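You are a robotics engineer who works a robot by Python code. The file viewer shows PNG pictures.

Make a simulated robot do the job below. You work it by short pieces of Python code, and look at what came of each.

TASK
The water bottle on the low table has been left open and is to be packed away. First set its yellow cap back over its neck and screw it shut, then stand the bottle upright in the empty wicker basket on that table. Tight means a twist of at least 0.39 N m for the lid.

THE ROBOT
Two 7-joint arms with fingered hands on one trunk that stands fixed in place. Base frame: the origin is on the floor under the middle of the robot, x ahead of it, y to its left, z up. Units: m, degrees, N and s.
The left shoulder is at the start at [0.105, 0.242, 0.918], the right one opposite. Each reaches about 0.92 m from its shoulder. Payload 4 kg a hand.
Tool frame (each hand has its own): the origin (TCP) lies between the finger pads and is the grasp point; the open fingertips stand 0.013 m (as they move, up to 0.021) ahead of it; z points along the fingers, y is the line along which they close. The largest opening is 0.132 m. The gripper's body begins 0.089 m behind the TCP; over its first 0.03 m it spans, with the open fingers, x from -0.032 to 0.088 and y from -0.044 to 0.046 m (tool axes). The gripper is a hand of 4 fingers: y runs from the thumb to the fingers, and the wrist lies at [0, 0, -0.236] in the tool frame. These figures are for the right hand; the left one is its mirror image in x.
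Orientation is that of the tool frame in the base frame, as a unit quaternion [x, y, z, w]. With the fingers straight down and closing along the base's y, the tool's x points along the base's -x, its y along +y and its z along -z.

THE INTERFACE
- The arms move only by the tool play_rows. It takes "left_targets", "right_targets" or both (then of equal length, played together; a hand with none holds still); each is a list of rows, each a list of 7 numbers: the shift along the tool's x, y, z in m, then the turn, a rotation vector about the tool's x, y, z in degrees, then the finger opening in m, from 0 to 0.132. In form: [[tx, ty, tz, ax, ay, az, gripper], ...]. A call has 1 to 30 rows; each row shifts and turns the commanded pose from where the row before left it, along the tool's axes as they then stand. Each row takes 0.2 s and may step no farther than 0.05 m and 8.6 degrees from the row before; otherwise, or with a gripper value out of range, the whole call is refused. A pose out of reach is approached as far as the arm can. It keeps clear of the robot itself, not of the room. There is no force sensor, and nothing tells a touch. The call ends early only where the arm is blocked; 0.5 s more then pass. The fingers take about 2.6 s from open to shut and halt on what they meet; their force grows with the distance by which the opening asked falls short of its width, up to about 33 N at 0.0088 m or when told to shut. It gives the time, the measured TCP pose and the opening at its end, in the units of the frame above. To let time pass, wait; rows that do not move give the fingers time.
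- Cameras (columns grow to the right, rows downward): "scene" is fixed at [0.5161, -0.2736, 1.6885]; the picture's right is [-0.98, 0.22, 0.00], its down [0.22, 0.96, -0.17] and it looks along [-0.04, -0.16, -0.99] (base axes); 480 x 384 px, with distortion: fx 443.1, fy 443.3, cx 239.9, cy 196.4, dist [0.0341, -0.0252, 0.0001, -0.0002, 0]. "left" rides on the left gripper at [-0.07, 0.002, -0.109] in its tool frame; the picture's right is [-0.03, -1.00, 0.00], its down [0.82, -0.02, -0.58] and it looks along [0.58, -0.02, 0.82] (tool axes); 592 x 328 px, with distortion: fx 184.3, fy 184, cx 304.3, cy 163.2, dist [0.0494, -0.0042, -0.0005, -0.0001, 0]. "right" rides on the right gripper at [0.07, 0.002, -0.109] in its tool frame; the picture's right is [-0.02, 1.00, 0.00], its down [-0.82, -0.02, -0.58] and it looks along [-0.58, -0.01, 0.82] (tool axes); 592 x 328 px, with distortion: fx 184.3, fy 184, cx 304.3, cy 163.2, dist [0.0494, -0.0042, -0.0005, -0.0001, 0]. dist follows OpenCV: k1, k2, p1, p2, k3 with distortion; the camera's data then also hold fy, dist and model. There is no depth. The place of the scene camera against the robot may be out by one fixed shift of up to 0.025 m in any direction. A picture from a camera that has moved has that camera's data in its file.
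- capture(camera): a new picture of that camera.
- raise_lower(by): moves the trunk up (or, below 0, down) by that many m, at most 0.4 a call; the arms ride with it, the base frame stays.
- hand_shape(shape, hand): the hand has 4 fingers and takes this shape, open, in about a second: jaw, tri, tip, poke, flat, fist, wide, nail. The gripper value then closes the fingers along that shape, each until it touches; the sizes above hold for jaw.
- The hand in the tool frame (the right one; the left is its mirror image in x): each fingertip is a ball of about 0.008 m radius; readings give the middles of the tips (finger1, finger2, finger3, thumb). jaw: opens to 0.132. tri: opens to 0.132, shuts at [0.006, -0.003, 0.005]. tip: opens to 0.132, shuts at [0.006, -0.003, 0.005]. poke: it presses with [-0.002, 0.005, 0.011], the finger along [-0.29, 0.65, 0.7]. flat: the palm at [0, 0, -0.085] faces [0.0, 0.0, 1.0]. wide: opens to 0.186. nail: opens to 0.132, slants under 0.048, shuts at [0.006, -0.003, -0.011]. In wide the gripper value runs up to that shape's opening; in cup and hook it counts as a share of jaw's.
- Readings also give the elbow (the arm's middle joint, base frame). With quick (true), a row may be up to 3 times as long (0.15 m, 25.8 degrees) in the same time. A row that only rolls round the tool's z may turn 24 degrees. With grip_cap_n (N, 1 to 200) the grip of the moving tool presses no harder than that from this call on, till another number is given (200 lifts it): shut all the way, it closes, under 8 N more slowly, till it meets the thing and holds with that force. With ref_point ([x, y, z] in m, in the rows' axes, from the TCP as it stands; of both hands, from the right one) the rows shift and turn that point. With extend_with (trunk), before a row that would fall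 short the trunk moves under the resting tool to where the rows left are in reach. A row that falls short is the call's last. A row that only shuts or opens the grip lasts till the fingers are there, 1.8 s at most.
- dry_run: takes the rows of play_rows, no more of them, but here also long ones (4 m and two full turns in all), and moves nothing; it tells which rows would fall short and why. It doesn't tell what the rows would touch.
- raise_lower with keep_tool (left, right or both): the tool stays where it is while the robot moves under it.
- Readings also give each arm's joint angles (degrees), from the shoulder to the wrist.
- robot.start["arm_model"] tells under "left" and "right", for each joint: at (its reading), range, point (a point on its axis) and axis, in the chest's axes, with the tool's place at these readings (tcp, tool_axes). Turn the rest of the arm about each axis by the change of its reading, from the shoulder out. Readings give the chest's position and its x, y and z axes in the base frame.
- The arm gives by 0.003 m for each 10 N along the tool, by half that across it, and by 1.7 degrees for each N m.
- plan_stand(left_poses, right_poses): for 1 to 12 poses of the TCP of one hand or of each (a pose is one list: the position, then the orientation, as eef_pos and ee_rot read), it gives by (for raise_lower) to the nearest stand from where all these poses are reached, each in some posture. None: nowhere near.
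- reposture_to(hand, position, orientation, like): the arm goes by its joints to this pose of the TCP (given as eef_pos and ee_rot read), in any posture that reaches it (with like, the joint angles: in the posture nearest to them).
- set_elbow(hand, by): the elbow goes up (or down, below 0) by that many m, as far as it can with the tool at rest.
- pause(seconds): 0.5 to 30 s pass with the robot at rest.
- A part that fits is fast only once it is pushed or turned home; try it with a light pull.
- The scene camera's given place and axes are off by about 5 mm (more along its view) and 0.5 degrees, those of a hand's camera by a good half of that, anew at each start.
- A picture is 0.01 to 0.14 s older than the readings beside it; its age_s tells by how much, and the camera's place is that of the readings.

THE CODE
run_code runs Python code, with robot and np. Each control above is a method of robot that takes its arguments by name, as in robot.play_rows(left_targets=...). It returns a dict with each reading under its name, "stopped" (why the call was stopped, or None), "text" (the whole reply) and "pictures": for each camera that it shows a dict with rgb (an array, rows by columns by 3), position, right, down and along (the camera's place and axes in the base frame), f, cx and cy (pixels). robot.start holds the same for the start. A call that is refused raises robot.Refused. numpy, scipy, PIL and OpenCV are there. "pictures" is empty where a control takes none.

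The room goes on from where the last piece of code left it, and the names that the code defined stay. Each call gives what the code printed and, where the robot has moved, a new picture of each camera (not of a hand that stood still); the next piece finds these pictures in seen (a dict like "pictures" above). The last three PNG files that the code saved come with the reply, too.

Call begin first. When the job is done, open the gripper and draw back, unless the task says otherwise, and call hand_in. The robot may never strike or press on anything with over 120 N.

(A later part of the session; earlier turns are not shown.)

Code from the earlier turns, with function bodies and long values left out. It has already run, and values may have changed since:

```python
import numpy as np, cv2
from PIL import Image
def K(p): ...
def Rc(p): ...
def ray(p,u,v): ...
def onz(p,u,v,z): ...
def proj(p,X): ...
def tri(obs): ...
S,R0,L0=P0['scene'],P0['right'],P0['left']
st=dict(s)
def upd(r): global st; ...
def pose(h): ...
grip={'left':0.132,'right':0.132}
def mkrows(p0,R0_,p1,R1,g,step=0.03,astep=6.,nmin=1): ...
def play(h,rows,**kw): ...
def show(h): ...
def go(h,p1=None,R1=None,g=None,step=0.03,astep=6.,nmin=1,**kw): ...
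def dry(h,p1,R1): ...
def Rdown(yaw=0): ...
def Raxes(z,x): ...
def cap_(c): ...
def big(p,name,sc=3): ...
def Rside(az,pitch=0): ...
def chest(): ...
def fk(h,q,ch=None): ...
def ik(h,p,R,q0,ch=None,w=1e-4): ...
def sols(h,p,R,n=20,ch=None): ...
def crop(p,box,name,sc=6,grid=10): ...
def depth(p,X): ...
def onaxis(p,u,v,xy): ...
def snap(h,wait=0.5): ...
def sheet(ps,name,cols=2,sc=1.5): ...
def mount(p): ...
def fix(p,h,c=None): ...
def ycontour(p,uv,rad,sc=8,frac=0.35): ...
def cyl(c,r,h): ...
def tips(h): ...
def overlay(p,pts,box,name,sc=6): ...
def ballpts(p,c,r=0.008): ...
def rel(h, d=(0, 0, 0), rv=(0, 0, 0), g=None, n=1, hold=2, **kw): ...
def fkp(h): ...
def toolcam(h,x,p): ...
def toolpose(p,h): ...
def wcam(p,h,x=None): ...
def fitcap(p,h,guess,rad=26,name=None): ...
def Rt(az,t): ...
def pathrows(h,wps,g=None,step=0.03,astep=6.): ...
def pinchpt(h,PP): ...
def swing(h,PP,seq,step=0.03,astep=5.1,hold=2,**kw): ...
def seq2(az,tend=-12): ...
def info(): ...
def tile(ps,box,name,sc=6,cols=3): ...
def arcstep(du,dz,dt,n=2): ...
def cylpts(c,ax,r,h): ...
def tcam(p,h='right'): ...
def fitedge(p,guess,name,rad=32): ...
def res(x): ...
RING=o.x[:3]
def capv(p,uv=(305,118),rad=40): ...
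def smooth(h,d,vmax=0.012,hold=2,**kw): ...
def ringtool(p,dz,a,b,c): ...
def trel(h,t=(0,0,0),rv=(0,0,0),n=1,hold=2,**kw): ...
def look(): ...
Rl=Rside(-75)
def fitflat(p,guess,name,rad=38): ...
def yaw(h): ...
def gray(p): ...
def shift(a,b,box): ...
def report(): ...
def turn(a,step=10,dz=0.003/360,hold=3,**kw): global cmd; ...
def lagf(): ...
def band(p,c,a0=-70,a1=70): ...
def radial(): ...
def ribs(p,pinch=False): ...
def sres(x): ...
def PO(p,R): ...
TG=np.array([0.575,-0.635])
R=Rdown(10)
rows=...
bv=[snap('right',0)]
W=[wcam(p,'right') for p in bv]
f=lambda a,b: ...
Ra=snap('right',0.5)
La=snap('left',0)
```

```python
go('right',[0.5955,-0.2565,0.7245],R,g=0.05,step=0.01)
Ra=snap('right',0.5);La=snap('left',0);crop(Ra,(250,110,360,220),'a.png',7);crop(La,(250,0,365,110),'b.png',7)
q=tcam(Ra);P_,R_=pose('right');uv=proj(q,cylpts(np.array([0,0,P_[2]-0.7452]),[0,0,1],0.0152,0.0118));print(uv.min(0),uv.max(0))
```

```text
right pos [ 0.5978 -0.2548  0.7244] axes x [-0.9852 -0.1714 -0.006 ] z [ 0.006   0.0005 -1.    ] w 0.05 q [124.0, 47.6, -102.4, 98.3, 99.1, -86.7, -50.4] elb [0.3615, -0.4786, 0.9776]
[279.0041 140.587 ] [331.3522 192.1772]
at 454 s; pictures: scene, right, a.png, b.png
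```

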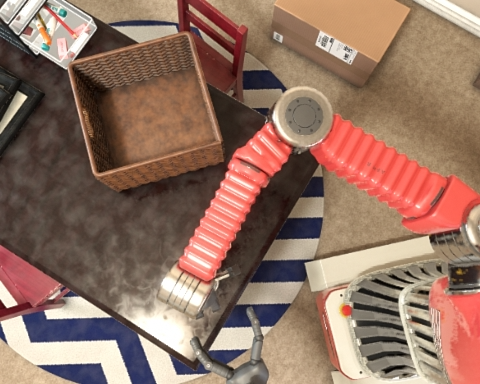

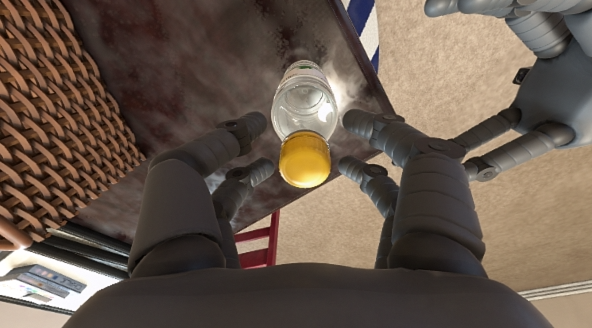

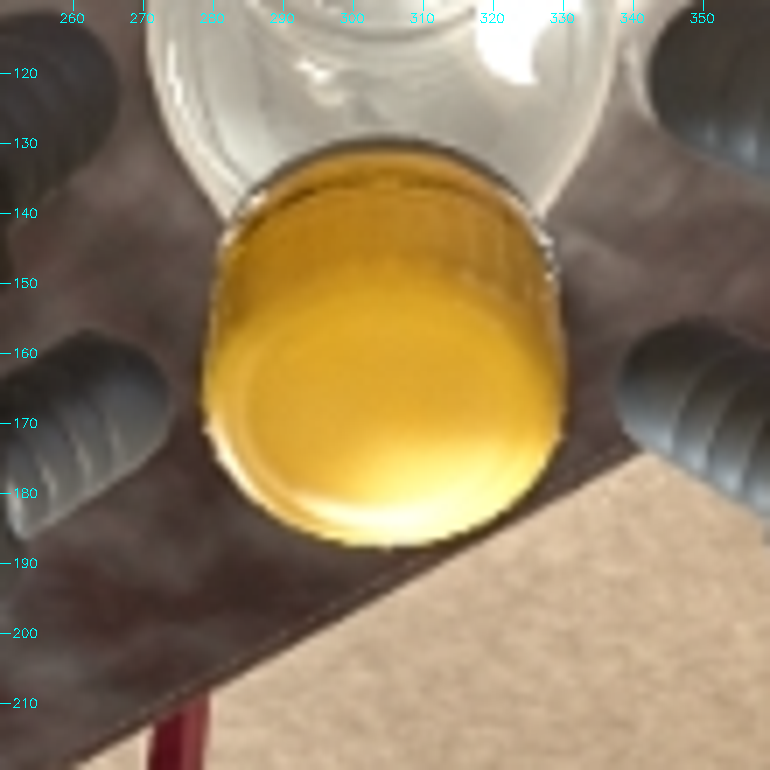

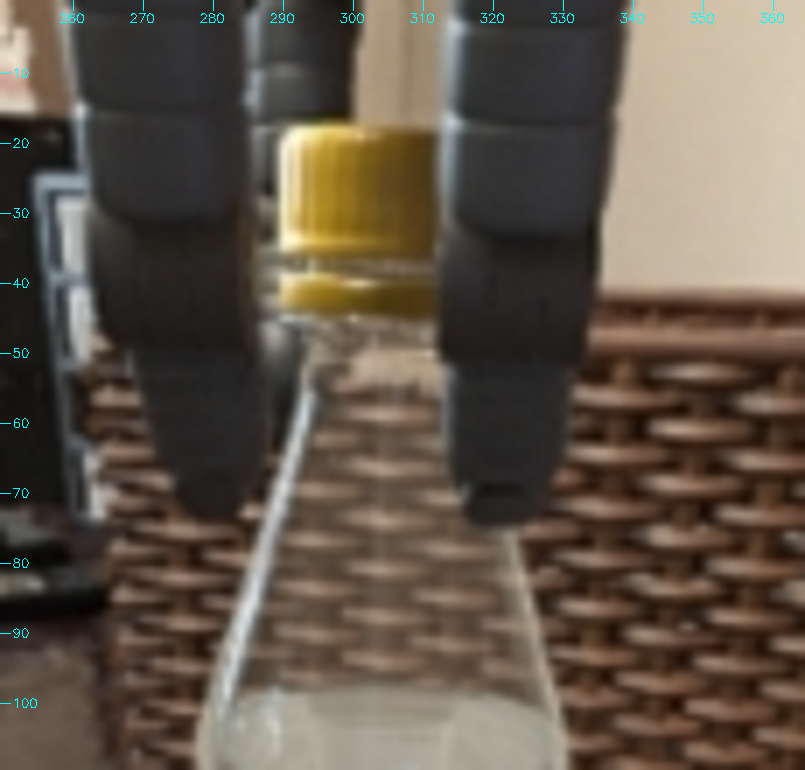

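```python
trel('right',[0.003,-0.0002,-0.001],hold=4)
for g in(0.02,0.0):
    grip['right']=g;play('right',[[0,0,0,0,0,0,g]],grip_cap_n=15)
play('right',[[0,0,0,0,0,0,0]]*3);show('right');print(st['right_fingertips'])
Rs=[];Ls=[];look();z0=pose('right')[0][2]
smooth('right',[0,0,0.02],0.005,3);look();print(st['right_fingertips'])
upd(robot.pause(seconds=3));look();print(st['right_fingertips'])
tile(Rs,(255,100,355,210),'a.png',5,3);tile(Ls,(255,0,355,215),'b.png',5,3)
```

```text
right pos [ 0.5954 -0.2565  0.7244] axes x [-0.9852 -0.1714 -0.006 ] z [ 0.006   0.0005 -1.    ] w 0.05 q [123.9, 48.0, -102.3, 98.7, 99.1, -86.8, -50.4] elb [0.3582, -0.4815, 0.9761]
right pos [ 0.595  -0.2573  0.7278] axes x [-0.9855 -0.1694 -0.0081] z [ 0.0078  0.0027 -1.    ] w 0.0 q [124.1, 48.0, -102.2, 98.9, 99.0, -86.8, -50.3] elb [0.3573, -0.4857, 0.9763]
[[0.0185, 0.0082, 0.0053], [-0.0176, 0.0041, 0.0034], [-0.018, -0.0065, 0.0055], [0.019, -0.0029, 0.0033]]
right pos [ 0.5955 -0.2562  0.7462] axes x [-0.9852 -0.1714 -0.006 ] z [ 0.006   0.0005 -1.    ] w 0.0 q [125.4, 47.9, -100.9, 98.2, 100.4, -89.1, -50.6] elb [0.3555, -0.4833, 0.9825]
[[0.0185, 0.0082, 0.0053], [-0.0176, 0.0041, 0.0034], [-0.0183, -0.0055, 0.0054], [0.019, -0.0029, 0.0033]]
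[[0.0185, 0.0082, 0.0053], [-0.0176, 0.0041, 0.0034], [-0.0183, -0.0055, 0.0054], [0.019, -0.0029, 0.0033]]
at 464 s; pictures: scene, right, a.png, b.png
```

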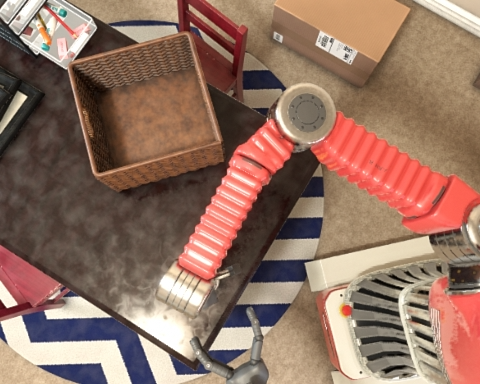

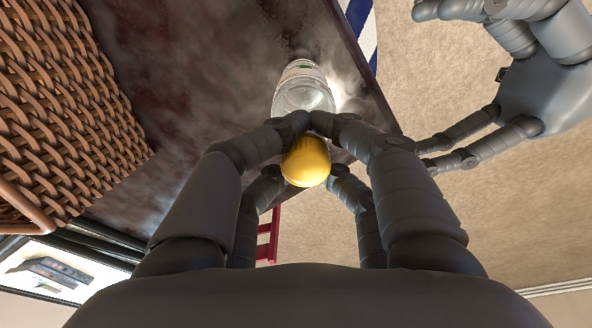

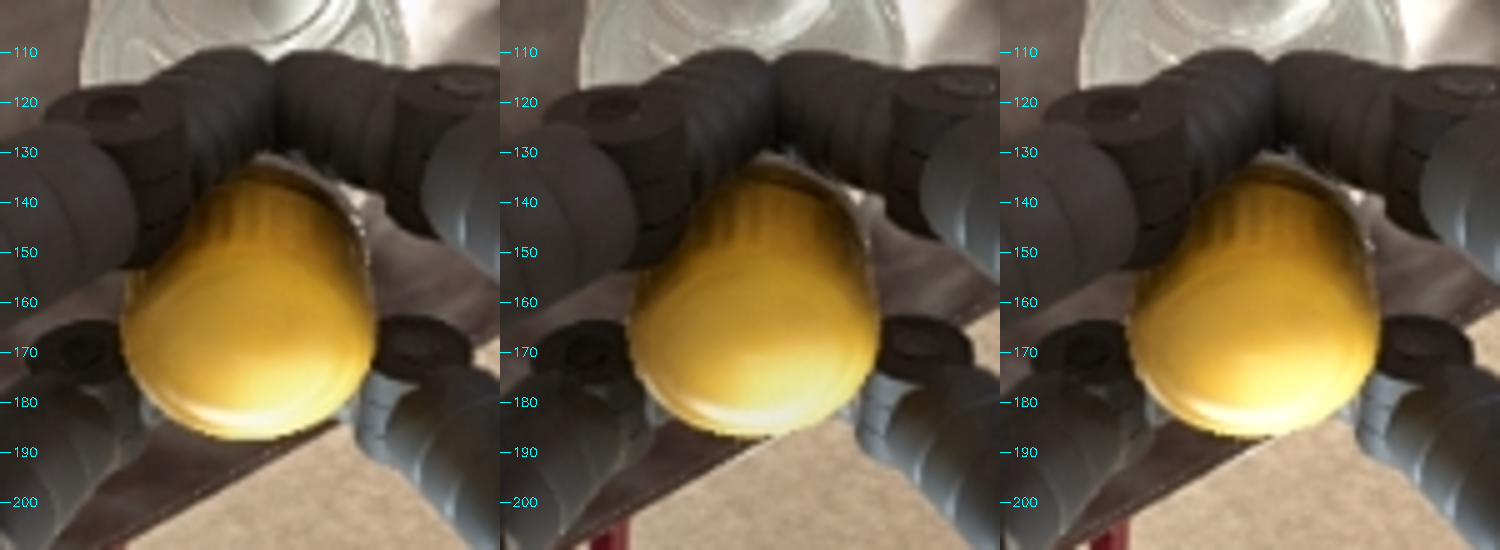

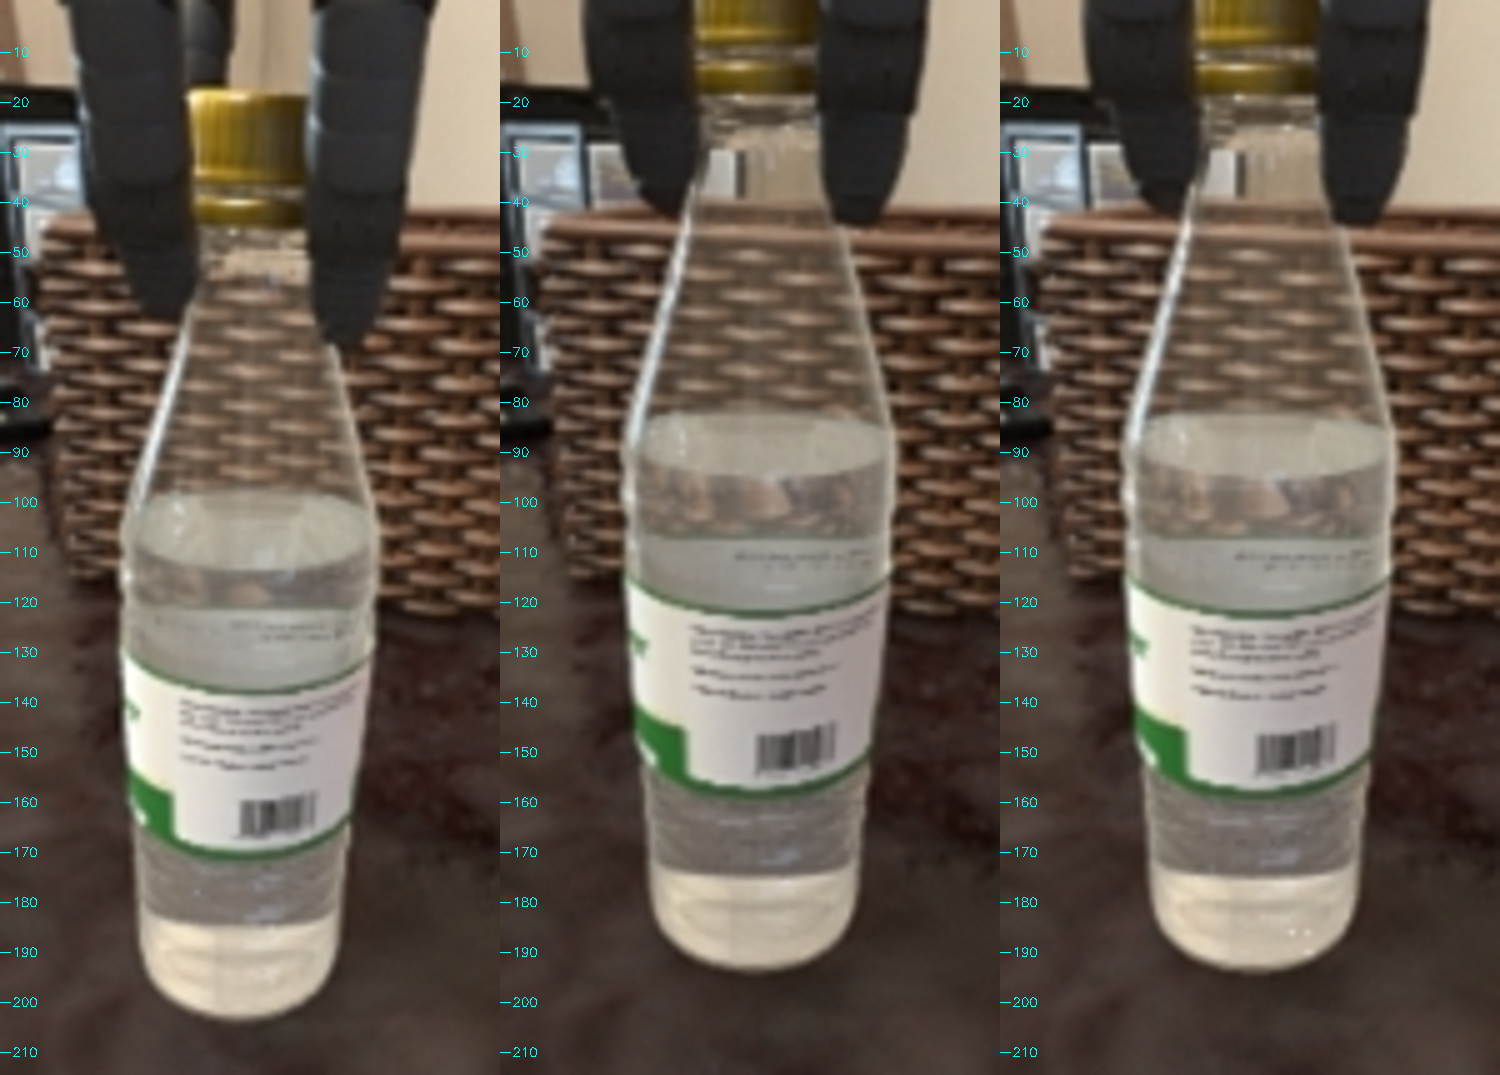

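```python
Rs=[];Ls=[]
smooth('right',np.r_[0.585,-0.29,0.93]-pose('right')[0],0.014,1);look()
smooth('right',np.r_[0.565,-0.47,0.93]-pose('right')[0],0.014,3);look()
print(st['right_fingertips'])
tile(Rs,(255,100,355,210),'a.png',5,2);crop(Ls[-1],(250,0,410,130),'b.png',7)
```

```text
right pos [ 0.5844 -0.2897  0.9301] axes x [-0.9852 -0.1714 -0.006 ] z [ 0.006   0.0005 -1.    ] w 0.0 q [140.4, 46.0, -94.9, 85.8, 110.6, -108.3, -57.6] elb [0.3369, -0.4751, 1.054]
right pos [ 0.5658 -0.4711  0.9302] axes x [-0.9852 -0.1714 -0.006 ] z [ 0.006   0.0005 -1.    ] w 0.0 q [145.9, 60.2, -101.3, 77.4, 103.3, -113.3, -81.8] elb [0.2706, -0.5364, 1.0309]
[[0.0183, 0.0064, 0.0047], [-0.0177, 0.002, 0.0012], [-0.018, -0.0039, 0.0036], [0.0191, -0.0011, 0.0032]]
at 474 s; pictures: scene, right, a.png, b.png
```

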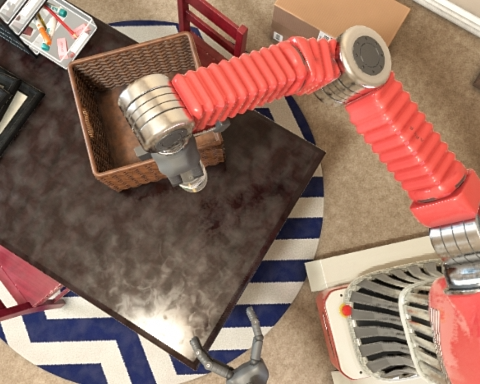

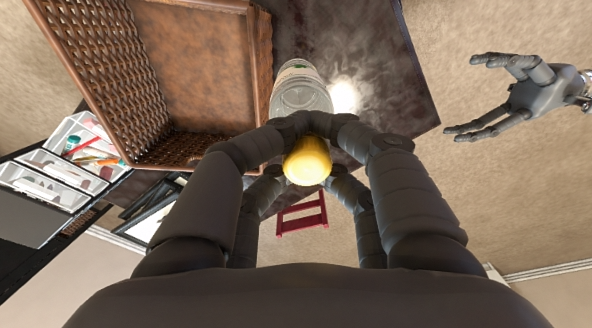

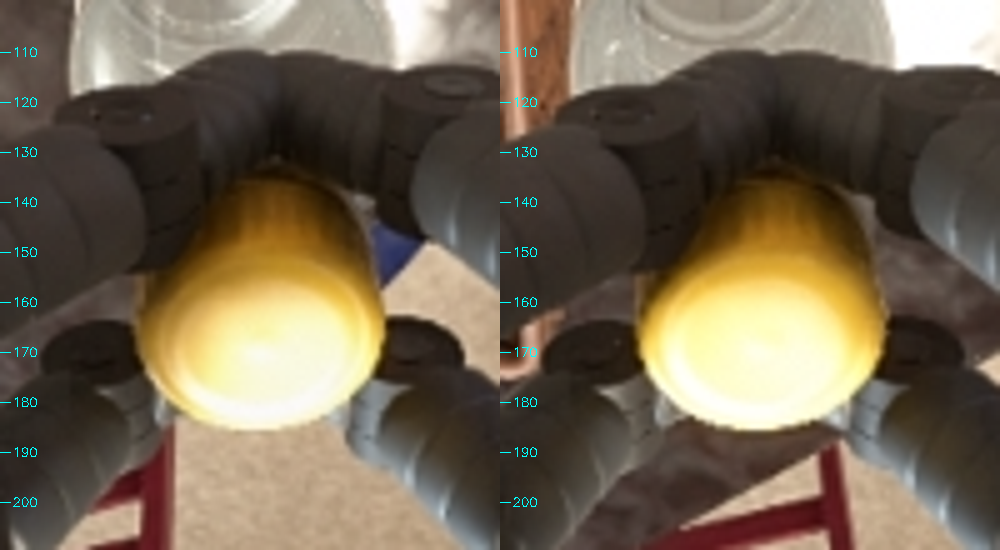

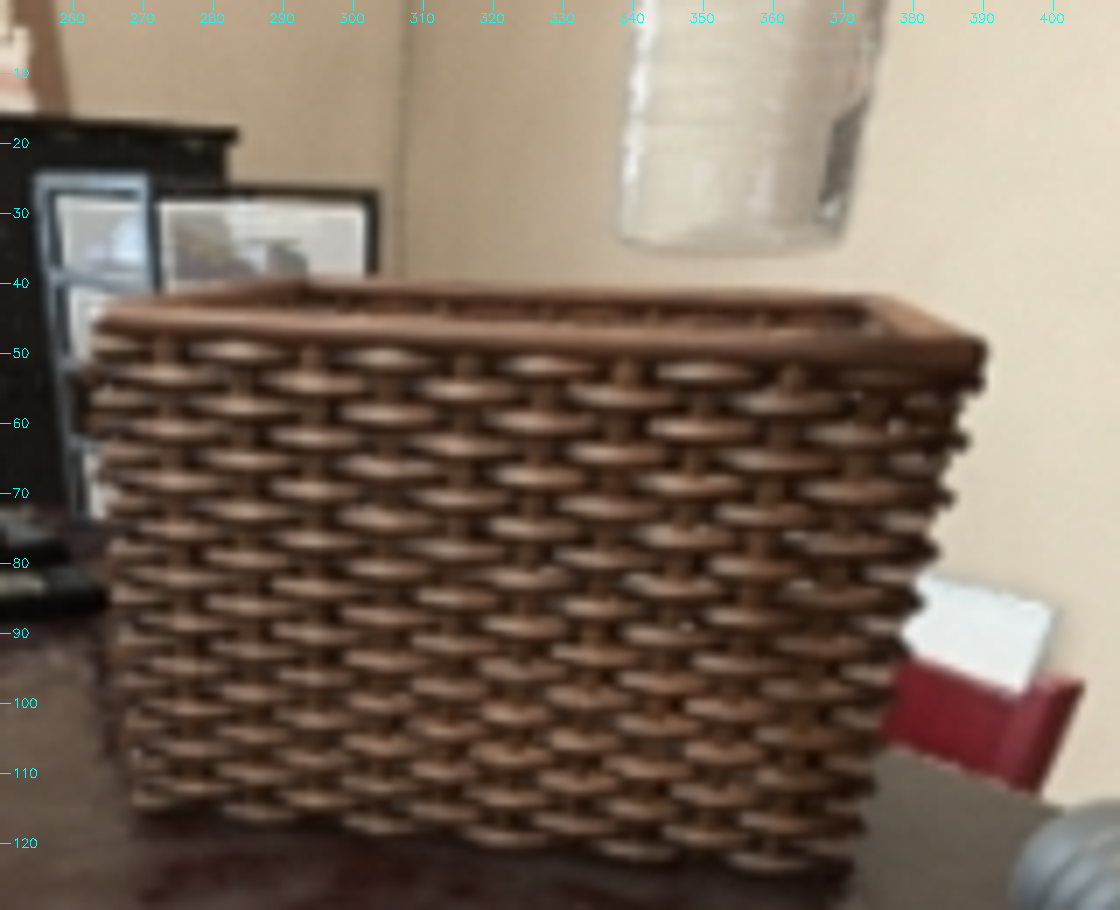

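```python
Rs=[];Ls=[]
smooth('right',np.r_[0.576,-0.635,0.928]-pose('right')[0],0.014,2);look()
if np.linalg.norm(pose('right')[0][:2]-[0.576,-0.635])<0.012:
    smooth('right',np.r_[0.58,-0.638,0.755]-pose('right')[0],0.014,3);look()
print(st['right_fingertips'])
tile(Rs,(245,40,365,210),'a.png',5,2)
```

```text
right pos [ 0.5759 -0.6345  0.927 ] axes x [-0.9848 -0.1734 -0.004 ] z [ 0.004   0.0003 -1.    ] w 0.0 q [144.6, 55.2, -106.3, 40.4, 92.6, -112.8, -117.1] elb [0.2992, -0.5166, 1.0395]
right pos [ 0.5813 -0.639   0.7549] axes x [-0.9848 -0.1734 -0.004 ] z [ 0.004   0.0003 -1.    ] w 0.0 q [129.2, 67.3, -107.3, 59.4, 95.8, -94.5, -108.8] elb [0.2639, -0.5578, 0.9625]
[[0.0186, 0.006, 0.0035], [-0.0178, 0.0033, 0.0016], [-0.018, -0.0039, 0.0036], [0.0189, -0.0006, 0.004]]
at 482 s; pictures: scene, right, a.png
```

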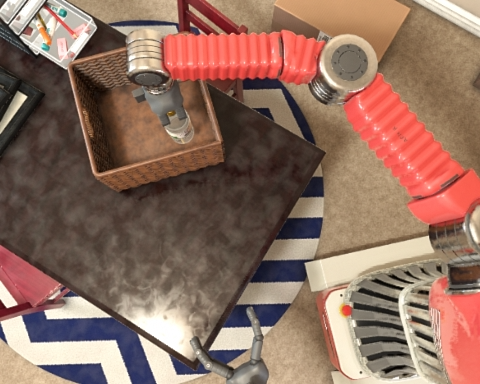

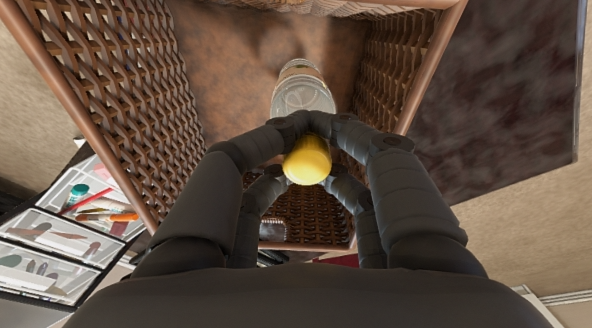

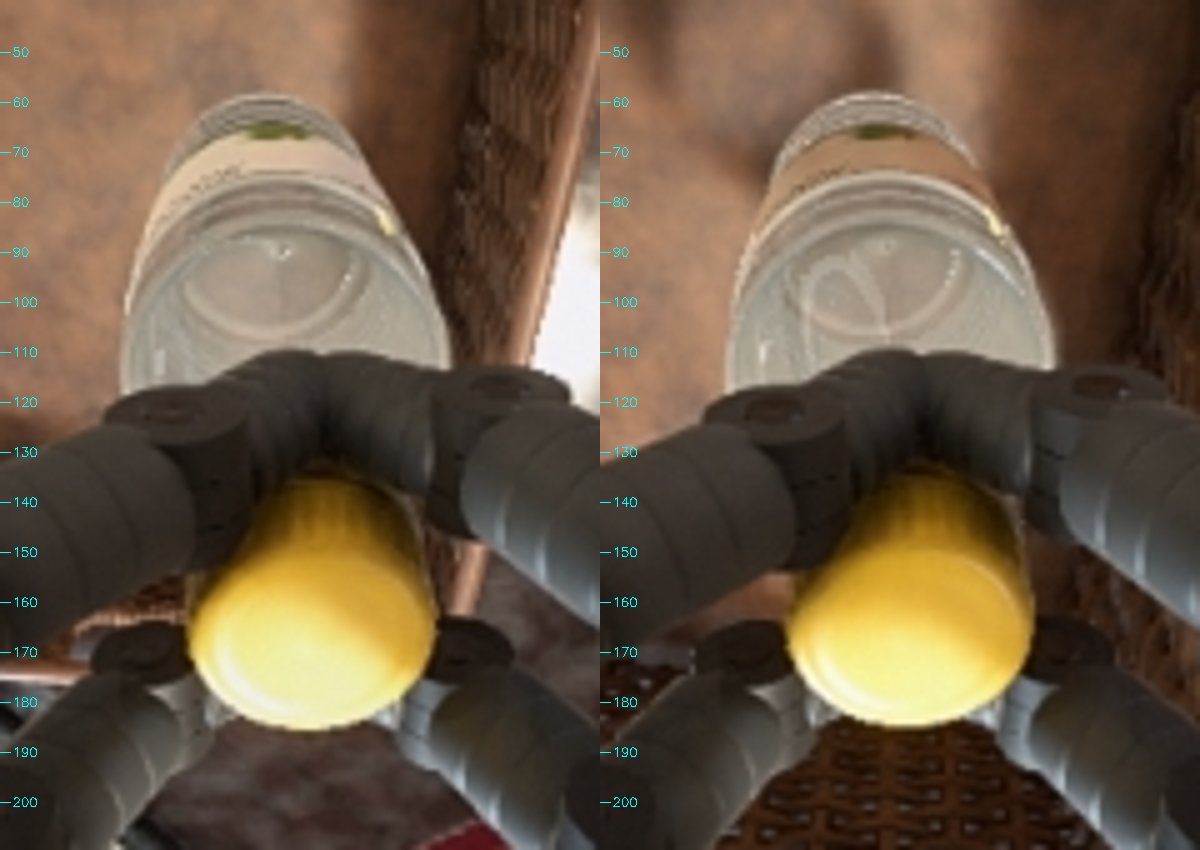

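```python
Rs=[snap('right',0)];zf0=fkp('right')[0][2];zc=0
for i in range(10):
    play('right',[[0,0,0.003,0,0,0,0]]+[[0,0,0,0,0,0,0]]*3);zc+=0.003;Rs.append(snap('right',0))
    lag=fkp('right')[0][2]-(zf0-zc);print(round(zc,3),pose('right')[0],round(lag,4),shift(Rs[0],Rs[-1],(285,60,315,85)).round(2),shift(Rs[-2],Rs[-1],(100,40,170,110)).round(2))
    if lag>0.003: break
tile(Rs[-4:],(245,40,365,210),'a.png',4,4)
```

```text
0.003 [ 0.5812 -0.6392  0.7512] 0.0002 [-0.29  0.02] [-2.07  0.84]
0.006 [ 0.5808 -0.6385  0.7489] 0.0001 [-0.28  0.03] [-2.03  0.75]
0.009 [ 0.5806 -0.6396  0.7447] 0.0003 [-0.29  0.06] [-1.69  0.55]
0.012 [ 0.5812 -0.6386  0.7428] -0.0003 [-0.35  0.12] [-2.12  0.92]
0.015 [ 0.5809 -0.638   0.7386] 0.0005 [-0.31  0.12] [-1.68  0.71]
0.018 [ 0.5814 -0.6379  0.7368] -0.0002 [-0.22  0.01] [-15.03   2.97]
0.021 [ 0.5822 -0.6375  0.7353] 0.0026 [-0.24 -0.14] [-0.46 -0.57]
0.024 [ 0.5821 -0.637   0.7348] 0.0052 [-0.49 -0.11] [-0.77 -0.05]
at 490 s; pictures: scene, right, left, a.png
```

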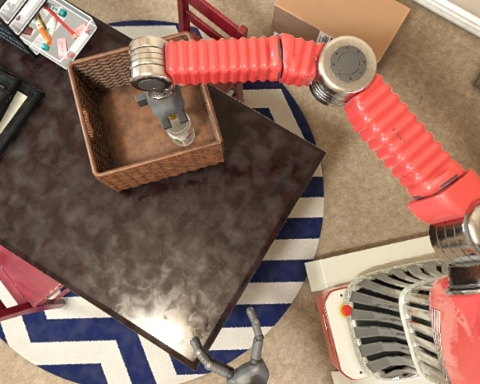

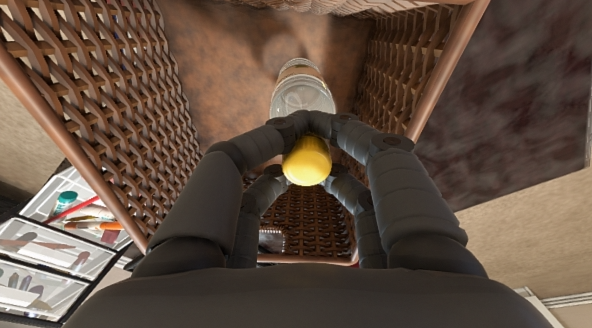

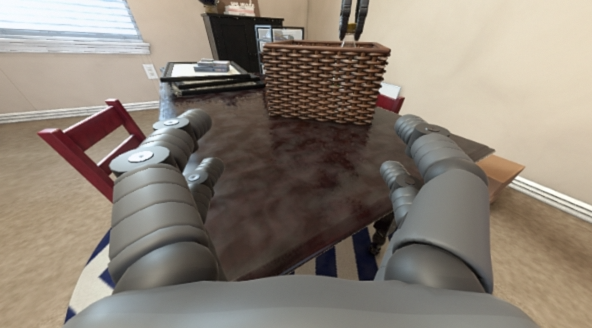

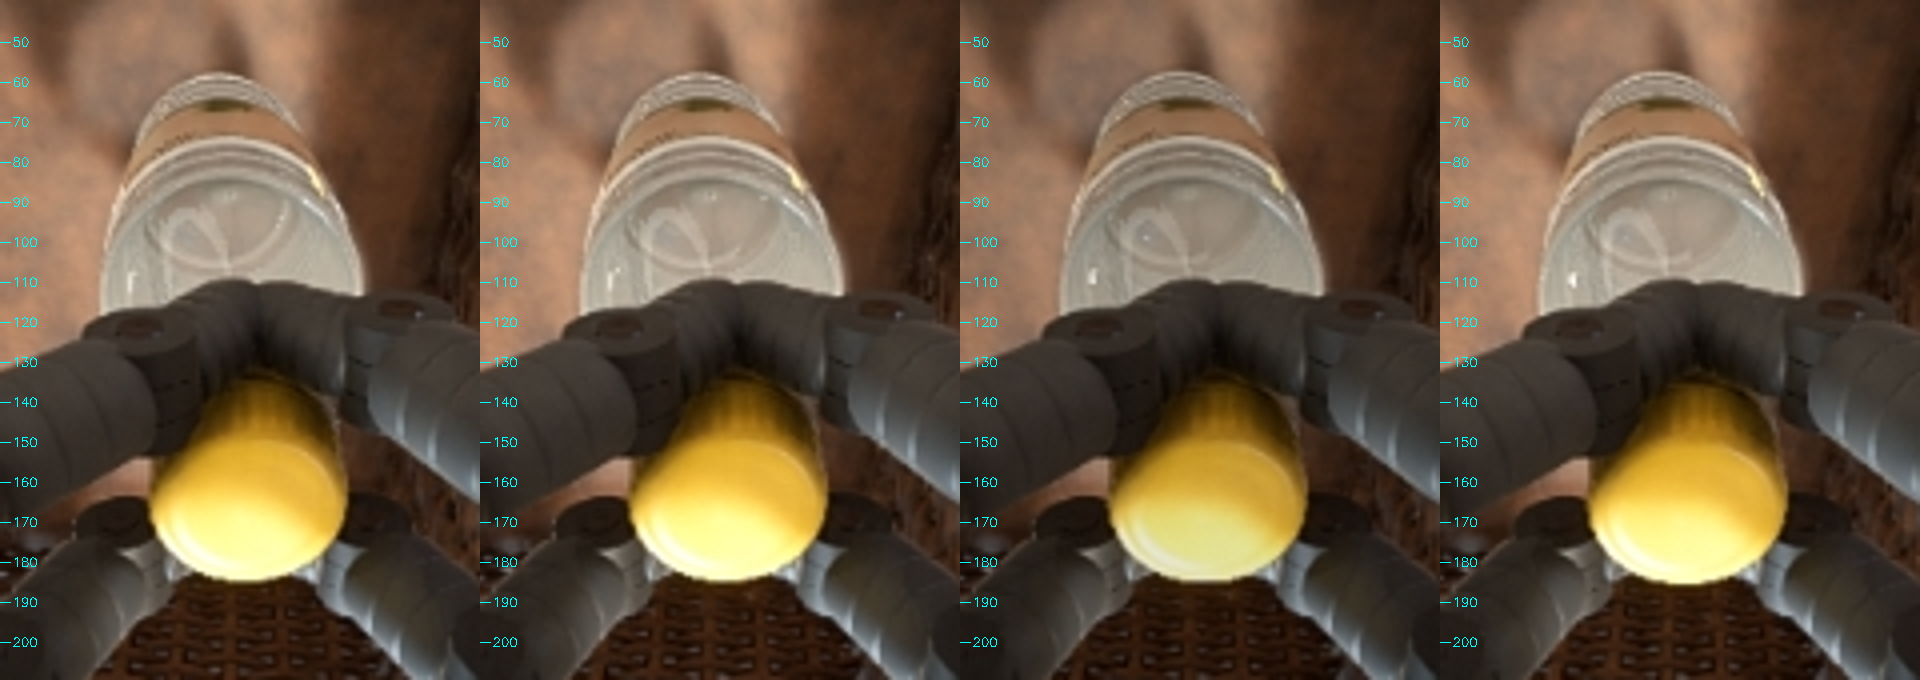

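```python
trel('right',[0,0,-0.003],hold=1)
trel('right',[0.001,-0.007,-0.0005],n=4,hold=3)
Rs=[snap('right',0)]
for g in(0.006,0.012,0.02,0.03,0.055):
    grip['right']=g;play('right',[[0,0,0,0,0,0,g]])
    if g in(0.02,0.055):Rs.append(snap('right',0.5))
Rs.append(snap('right',1.5));show('right')
tile(Rs,(245,40,365,210),'a.png',4,4)
```

```text
right pos [ 0.5812 -0.6376  0.7356] axes x [-0.9848 -0.1734 -0.0038] z [ 0.0042 -0.0016 -1.    ] w 0.0 q [126.8, 67.9, -106.8, 60.4, 95.8, -92.4, -108.3] elb [0.2584, -0.5622, 0.9569]
right pos [ 0.5797 -0.6448  0.7366] axes x [-0.9848 -0.1734 -0.004 ] z [ 0.004   0.0003 -1.    ] w 0.0 q [126.5, 67.7, -106.6, 58.7, 95.8, -92.4, -109.7] elb [0.2635, -0.5583, 0.956]
right pos [ 0.5812 -0.6455  0.7362] axes x [-0.9848 -0.1734 -0.0038] z [ 0.0042 -0.0016 -1.    ] w 0.0558 q [126.4, 67.7, -106.6, 58.6, 95.7, -92.4, -109.8] elb [0.2623, -0.558, 0.9583]
at 500 s; pictures: scene, right, left, a.png
```

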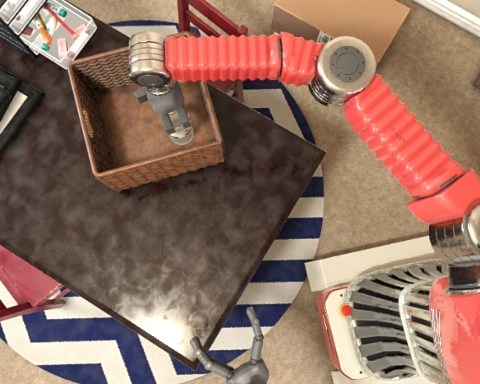

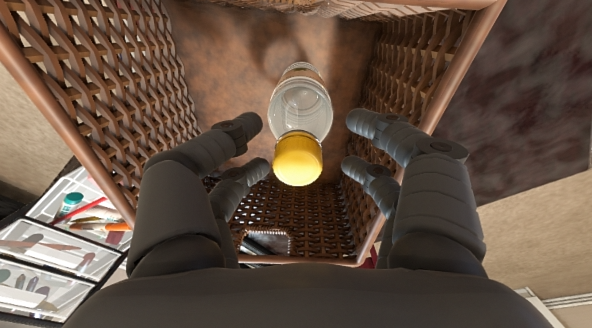

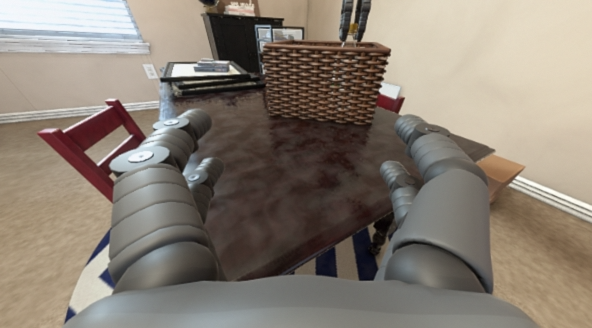

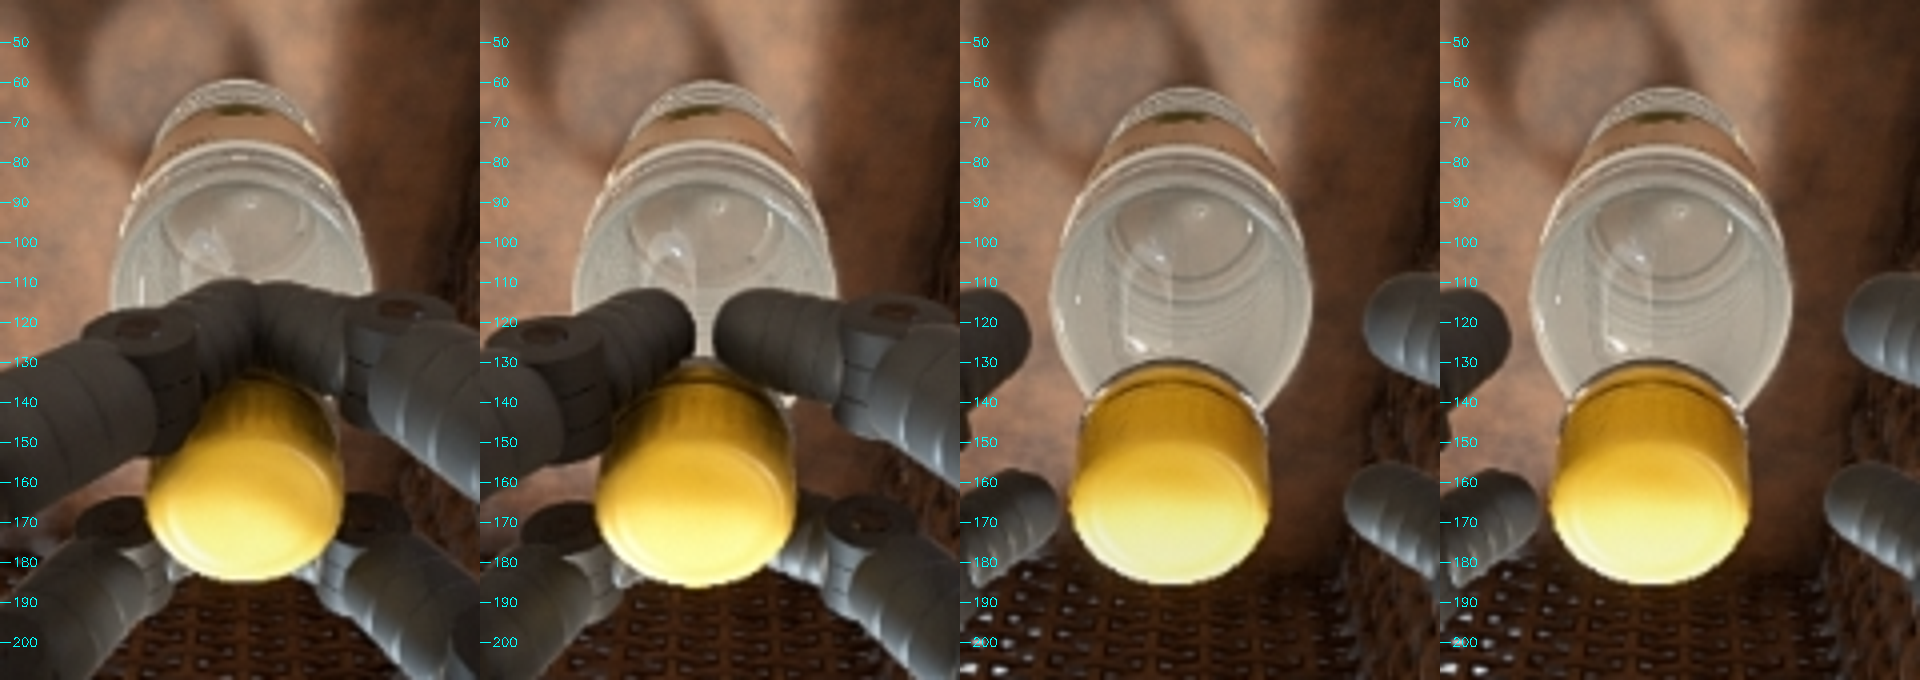

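```python
grip['right']=0.075;trel('right',[0,-0.003,0],hold=3)
smooth('right',[0,0,0.12],0.02,1)
go('right',[0.48,-0.47,0.87],Rdown(0),g=0.132,step=0.025,grip_cap_n=200)
go('left',[0.54,-0.08,0.72],Rl,g=0.132,step=0.02)
Ra=snap('right',2);La=snap('left',0);Sx=cap_('scene')
big(Ra,'a.png',2);crop(La,(250,20,410,130),'b.png',7)
Image.fromarray(cv2.resize(np.hstack([S['rgb'],Sx['rgb']]),None,fx=2,fy=2,interpolation=cv2.INTER_CUBIC)).save('c.png')
print('basket shift px',shift(S,Sx,(65,55,120,190)),'drawers',shift(S,Sx,(2,2,60,150)))
```

```text
right pos [ 0.5815 -0.6475  0.7348] axes x [-0.9848 -0.1734 -0.0038] z [ 0.0042 -0.0016 -1.    ] w 0.0743 q [126.2, 67.3, -106.6, 57.7, 95.8, -92.3, -110.4] elb [0.2649, -0.5559, 0.9562]
right pos [ 0.5799 -0.6484  0.8549] axes x [-0.9848 -0.1734 -0.004 ] z [ 0.004   0.0003 -1.    ] w 0.0746 q [136.6, 61.1, -103.8, 47.6, 92.6, -105.9, -114.6] elb [0.2854, -0.5366, 1.0038]
right pos [ 0.4793 -0.4699  0.8707] axes x [-1.    -0.004  0.   ] z [ 0.    -0.002 -1.   ] w 0.1319 q [146.0, 76.7, -100.9, 102.0, 103.6, -112.2, -63.1] elb [0.1971, -0.5783, 0.9768]
left pos [ 0.5397 -0.0814  0.7193] axes x [-0.0051  0.0003 -1.    ] z [ 0.2568 -0.9665 -0.0016] w 0.1311 q [56.4, 34.6, -58.4, 112.4, -78.2, 17.1, -140.9] elb [0.3044, 0.4206, 0.6805]
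basket shift px [0.015  0.0213] drawers [-0.0023 -0.0003]
at 509 s; pictures: scene, right, left, a.png, b.png, c.png
```

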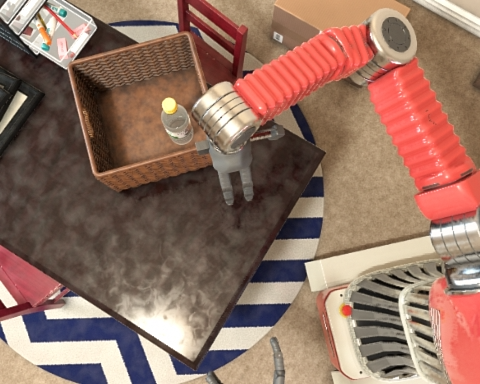

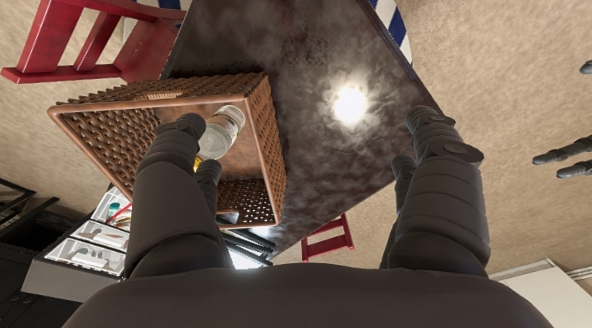

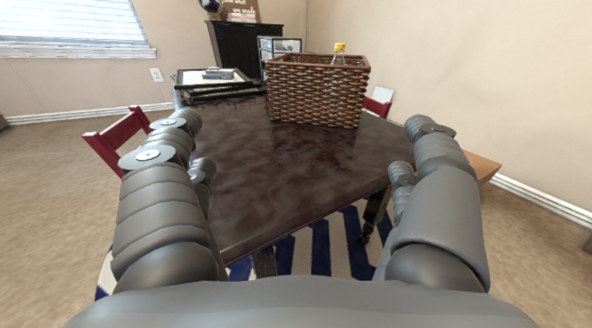

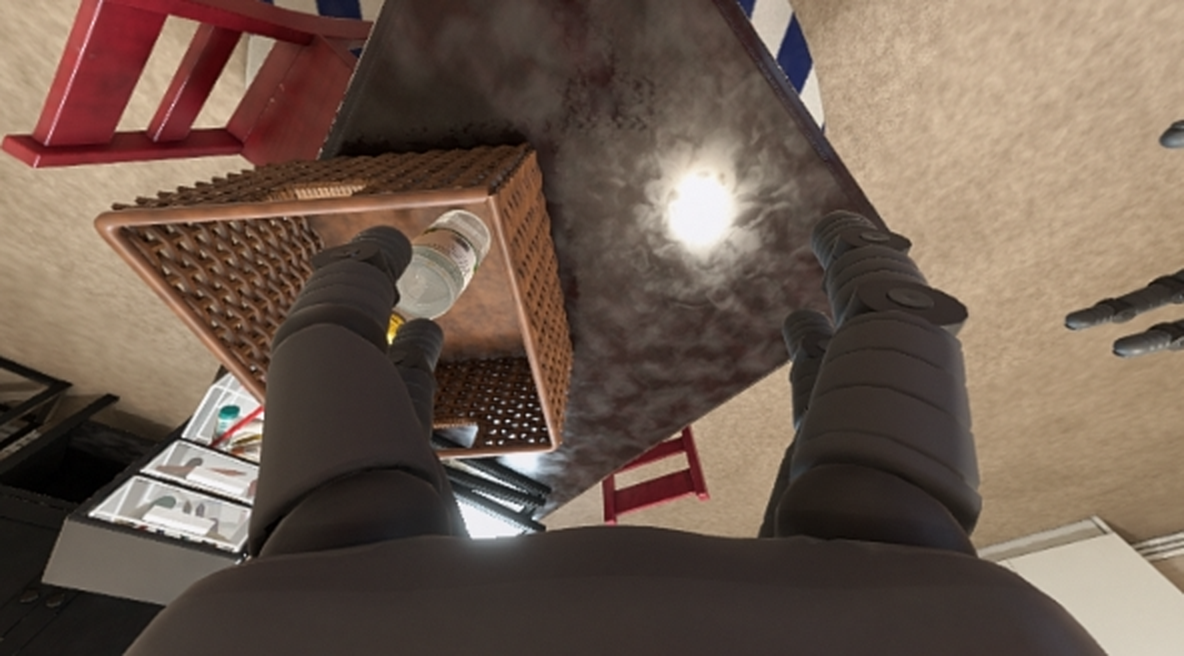

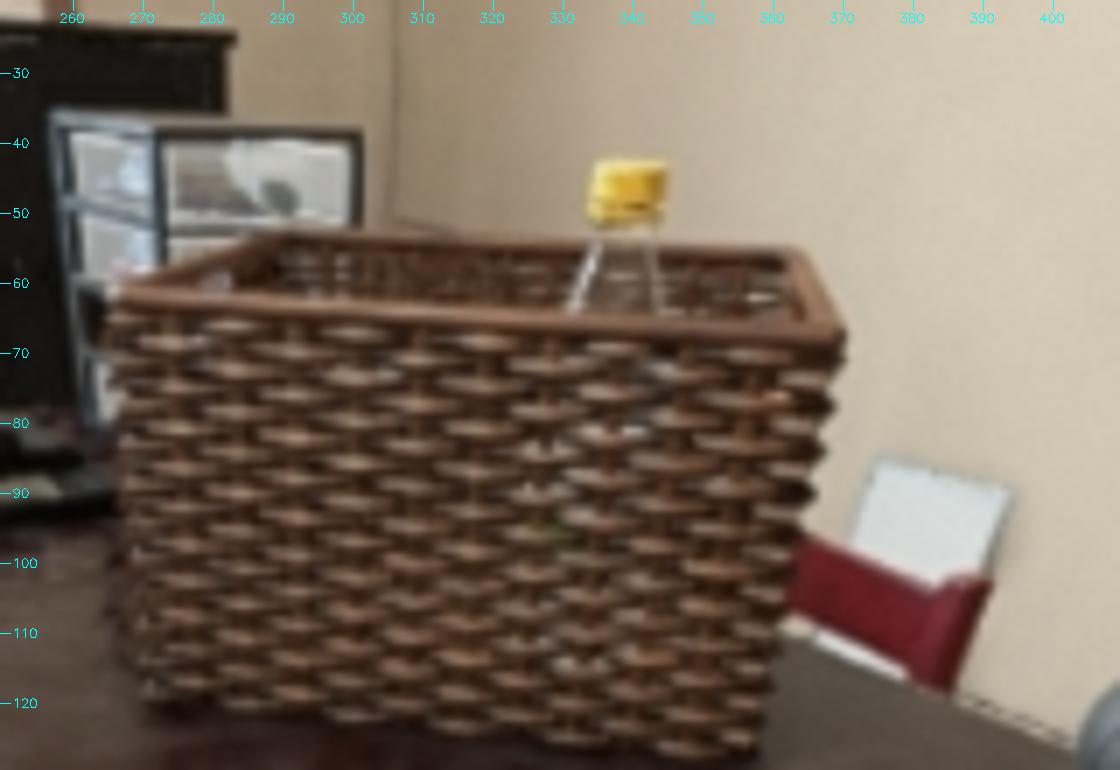

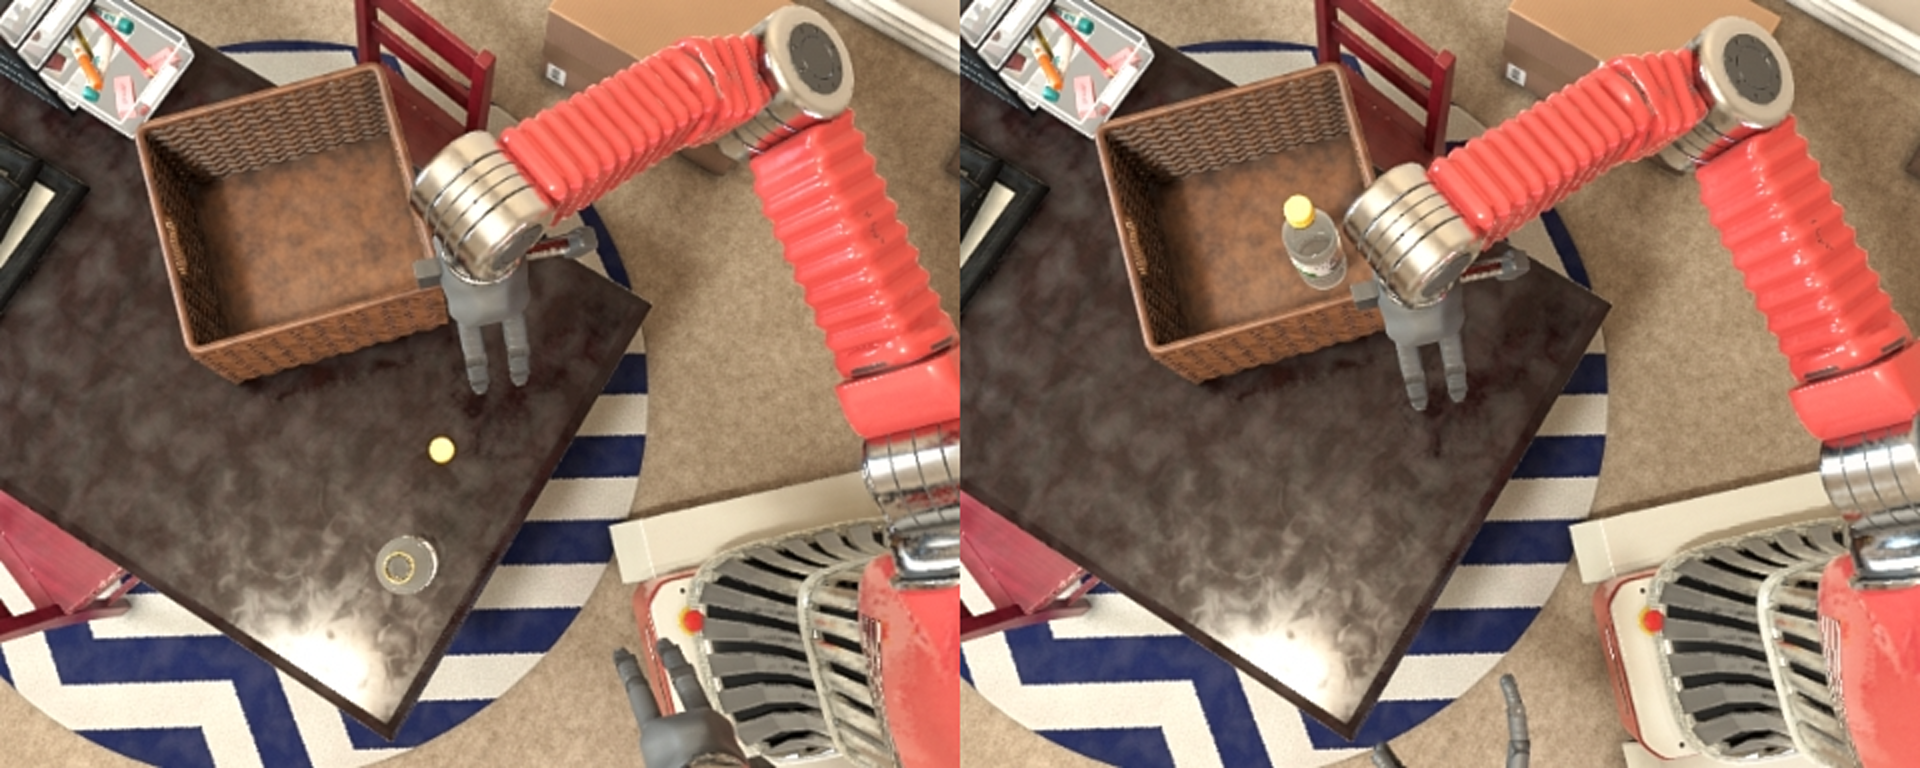

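Request:
hand_in()

```text
Handed in.
```

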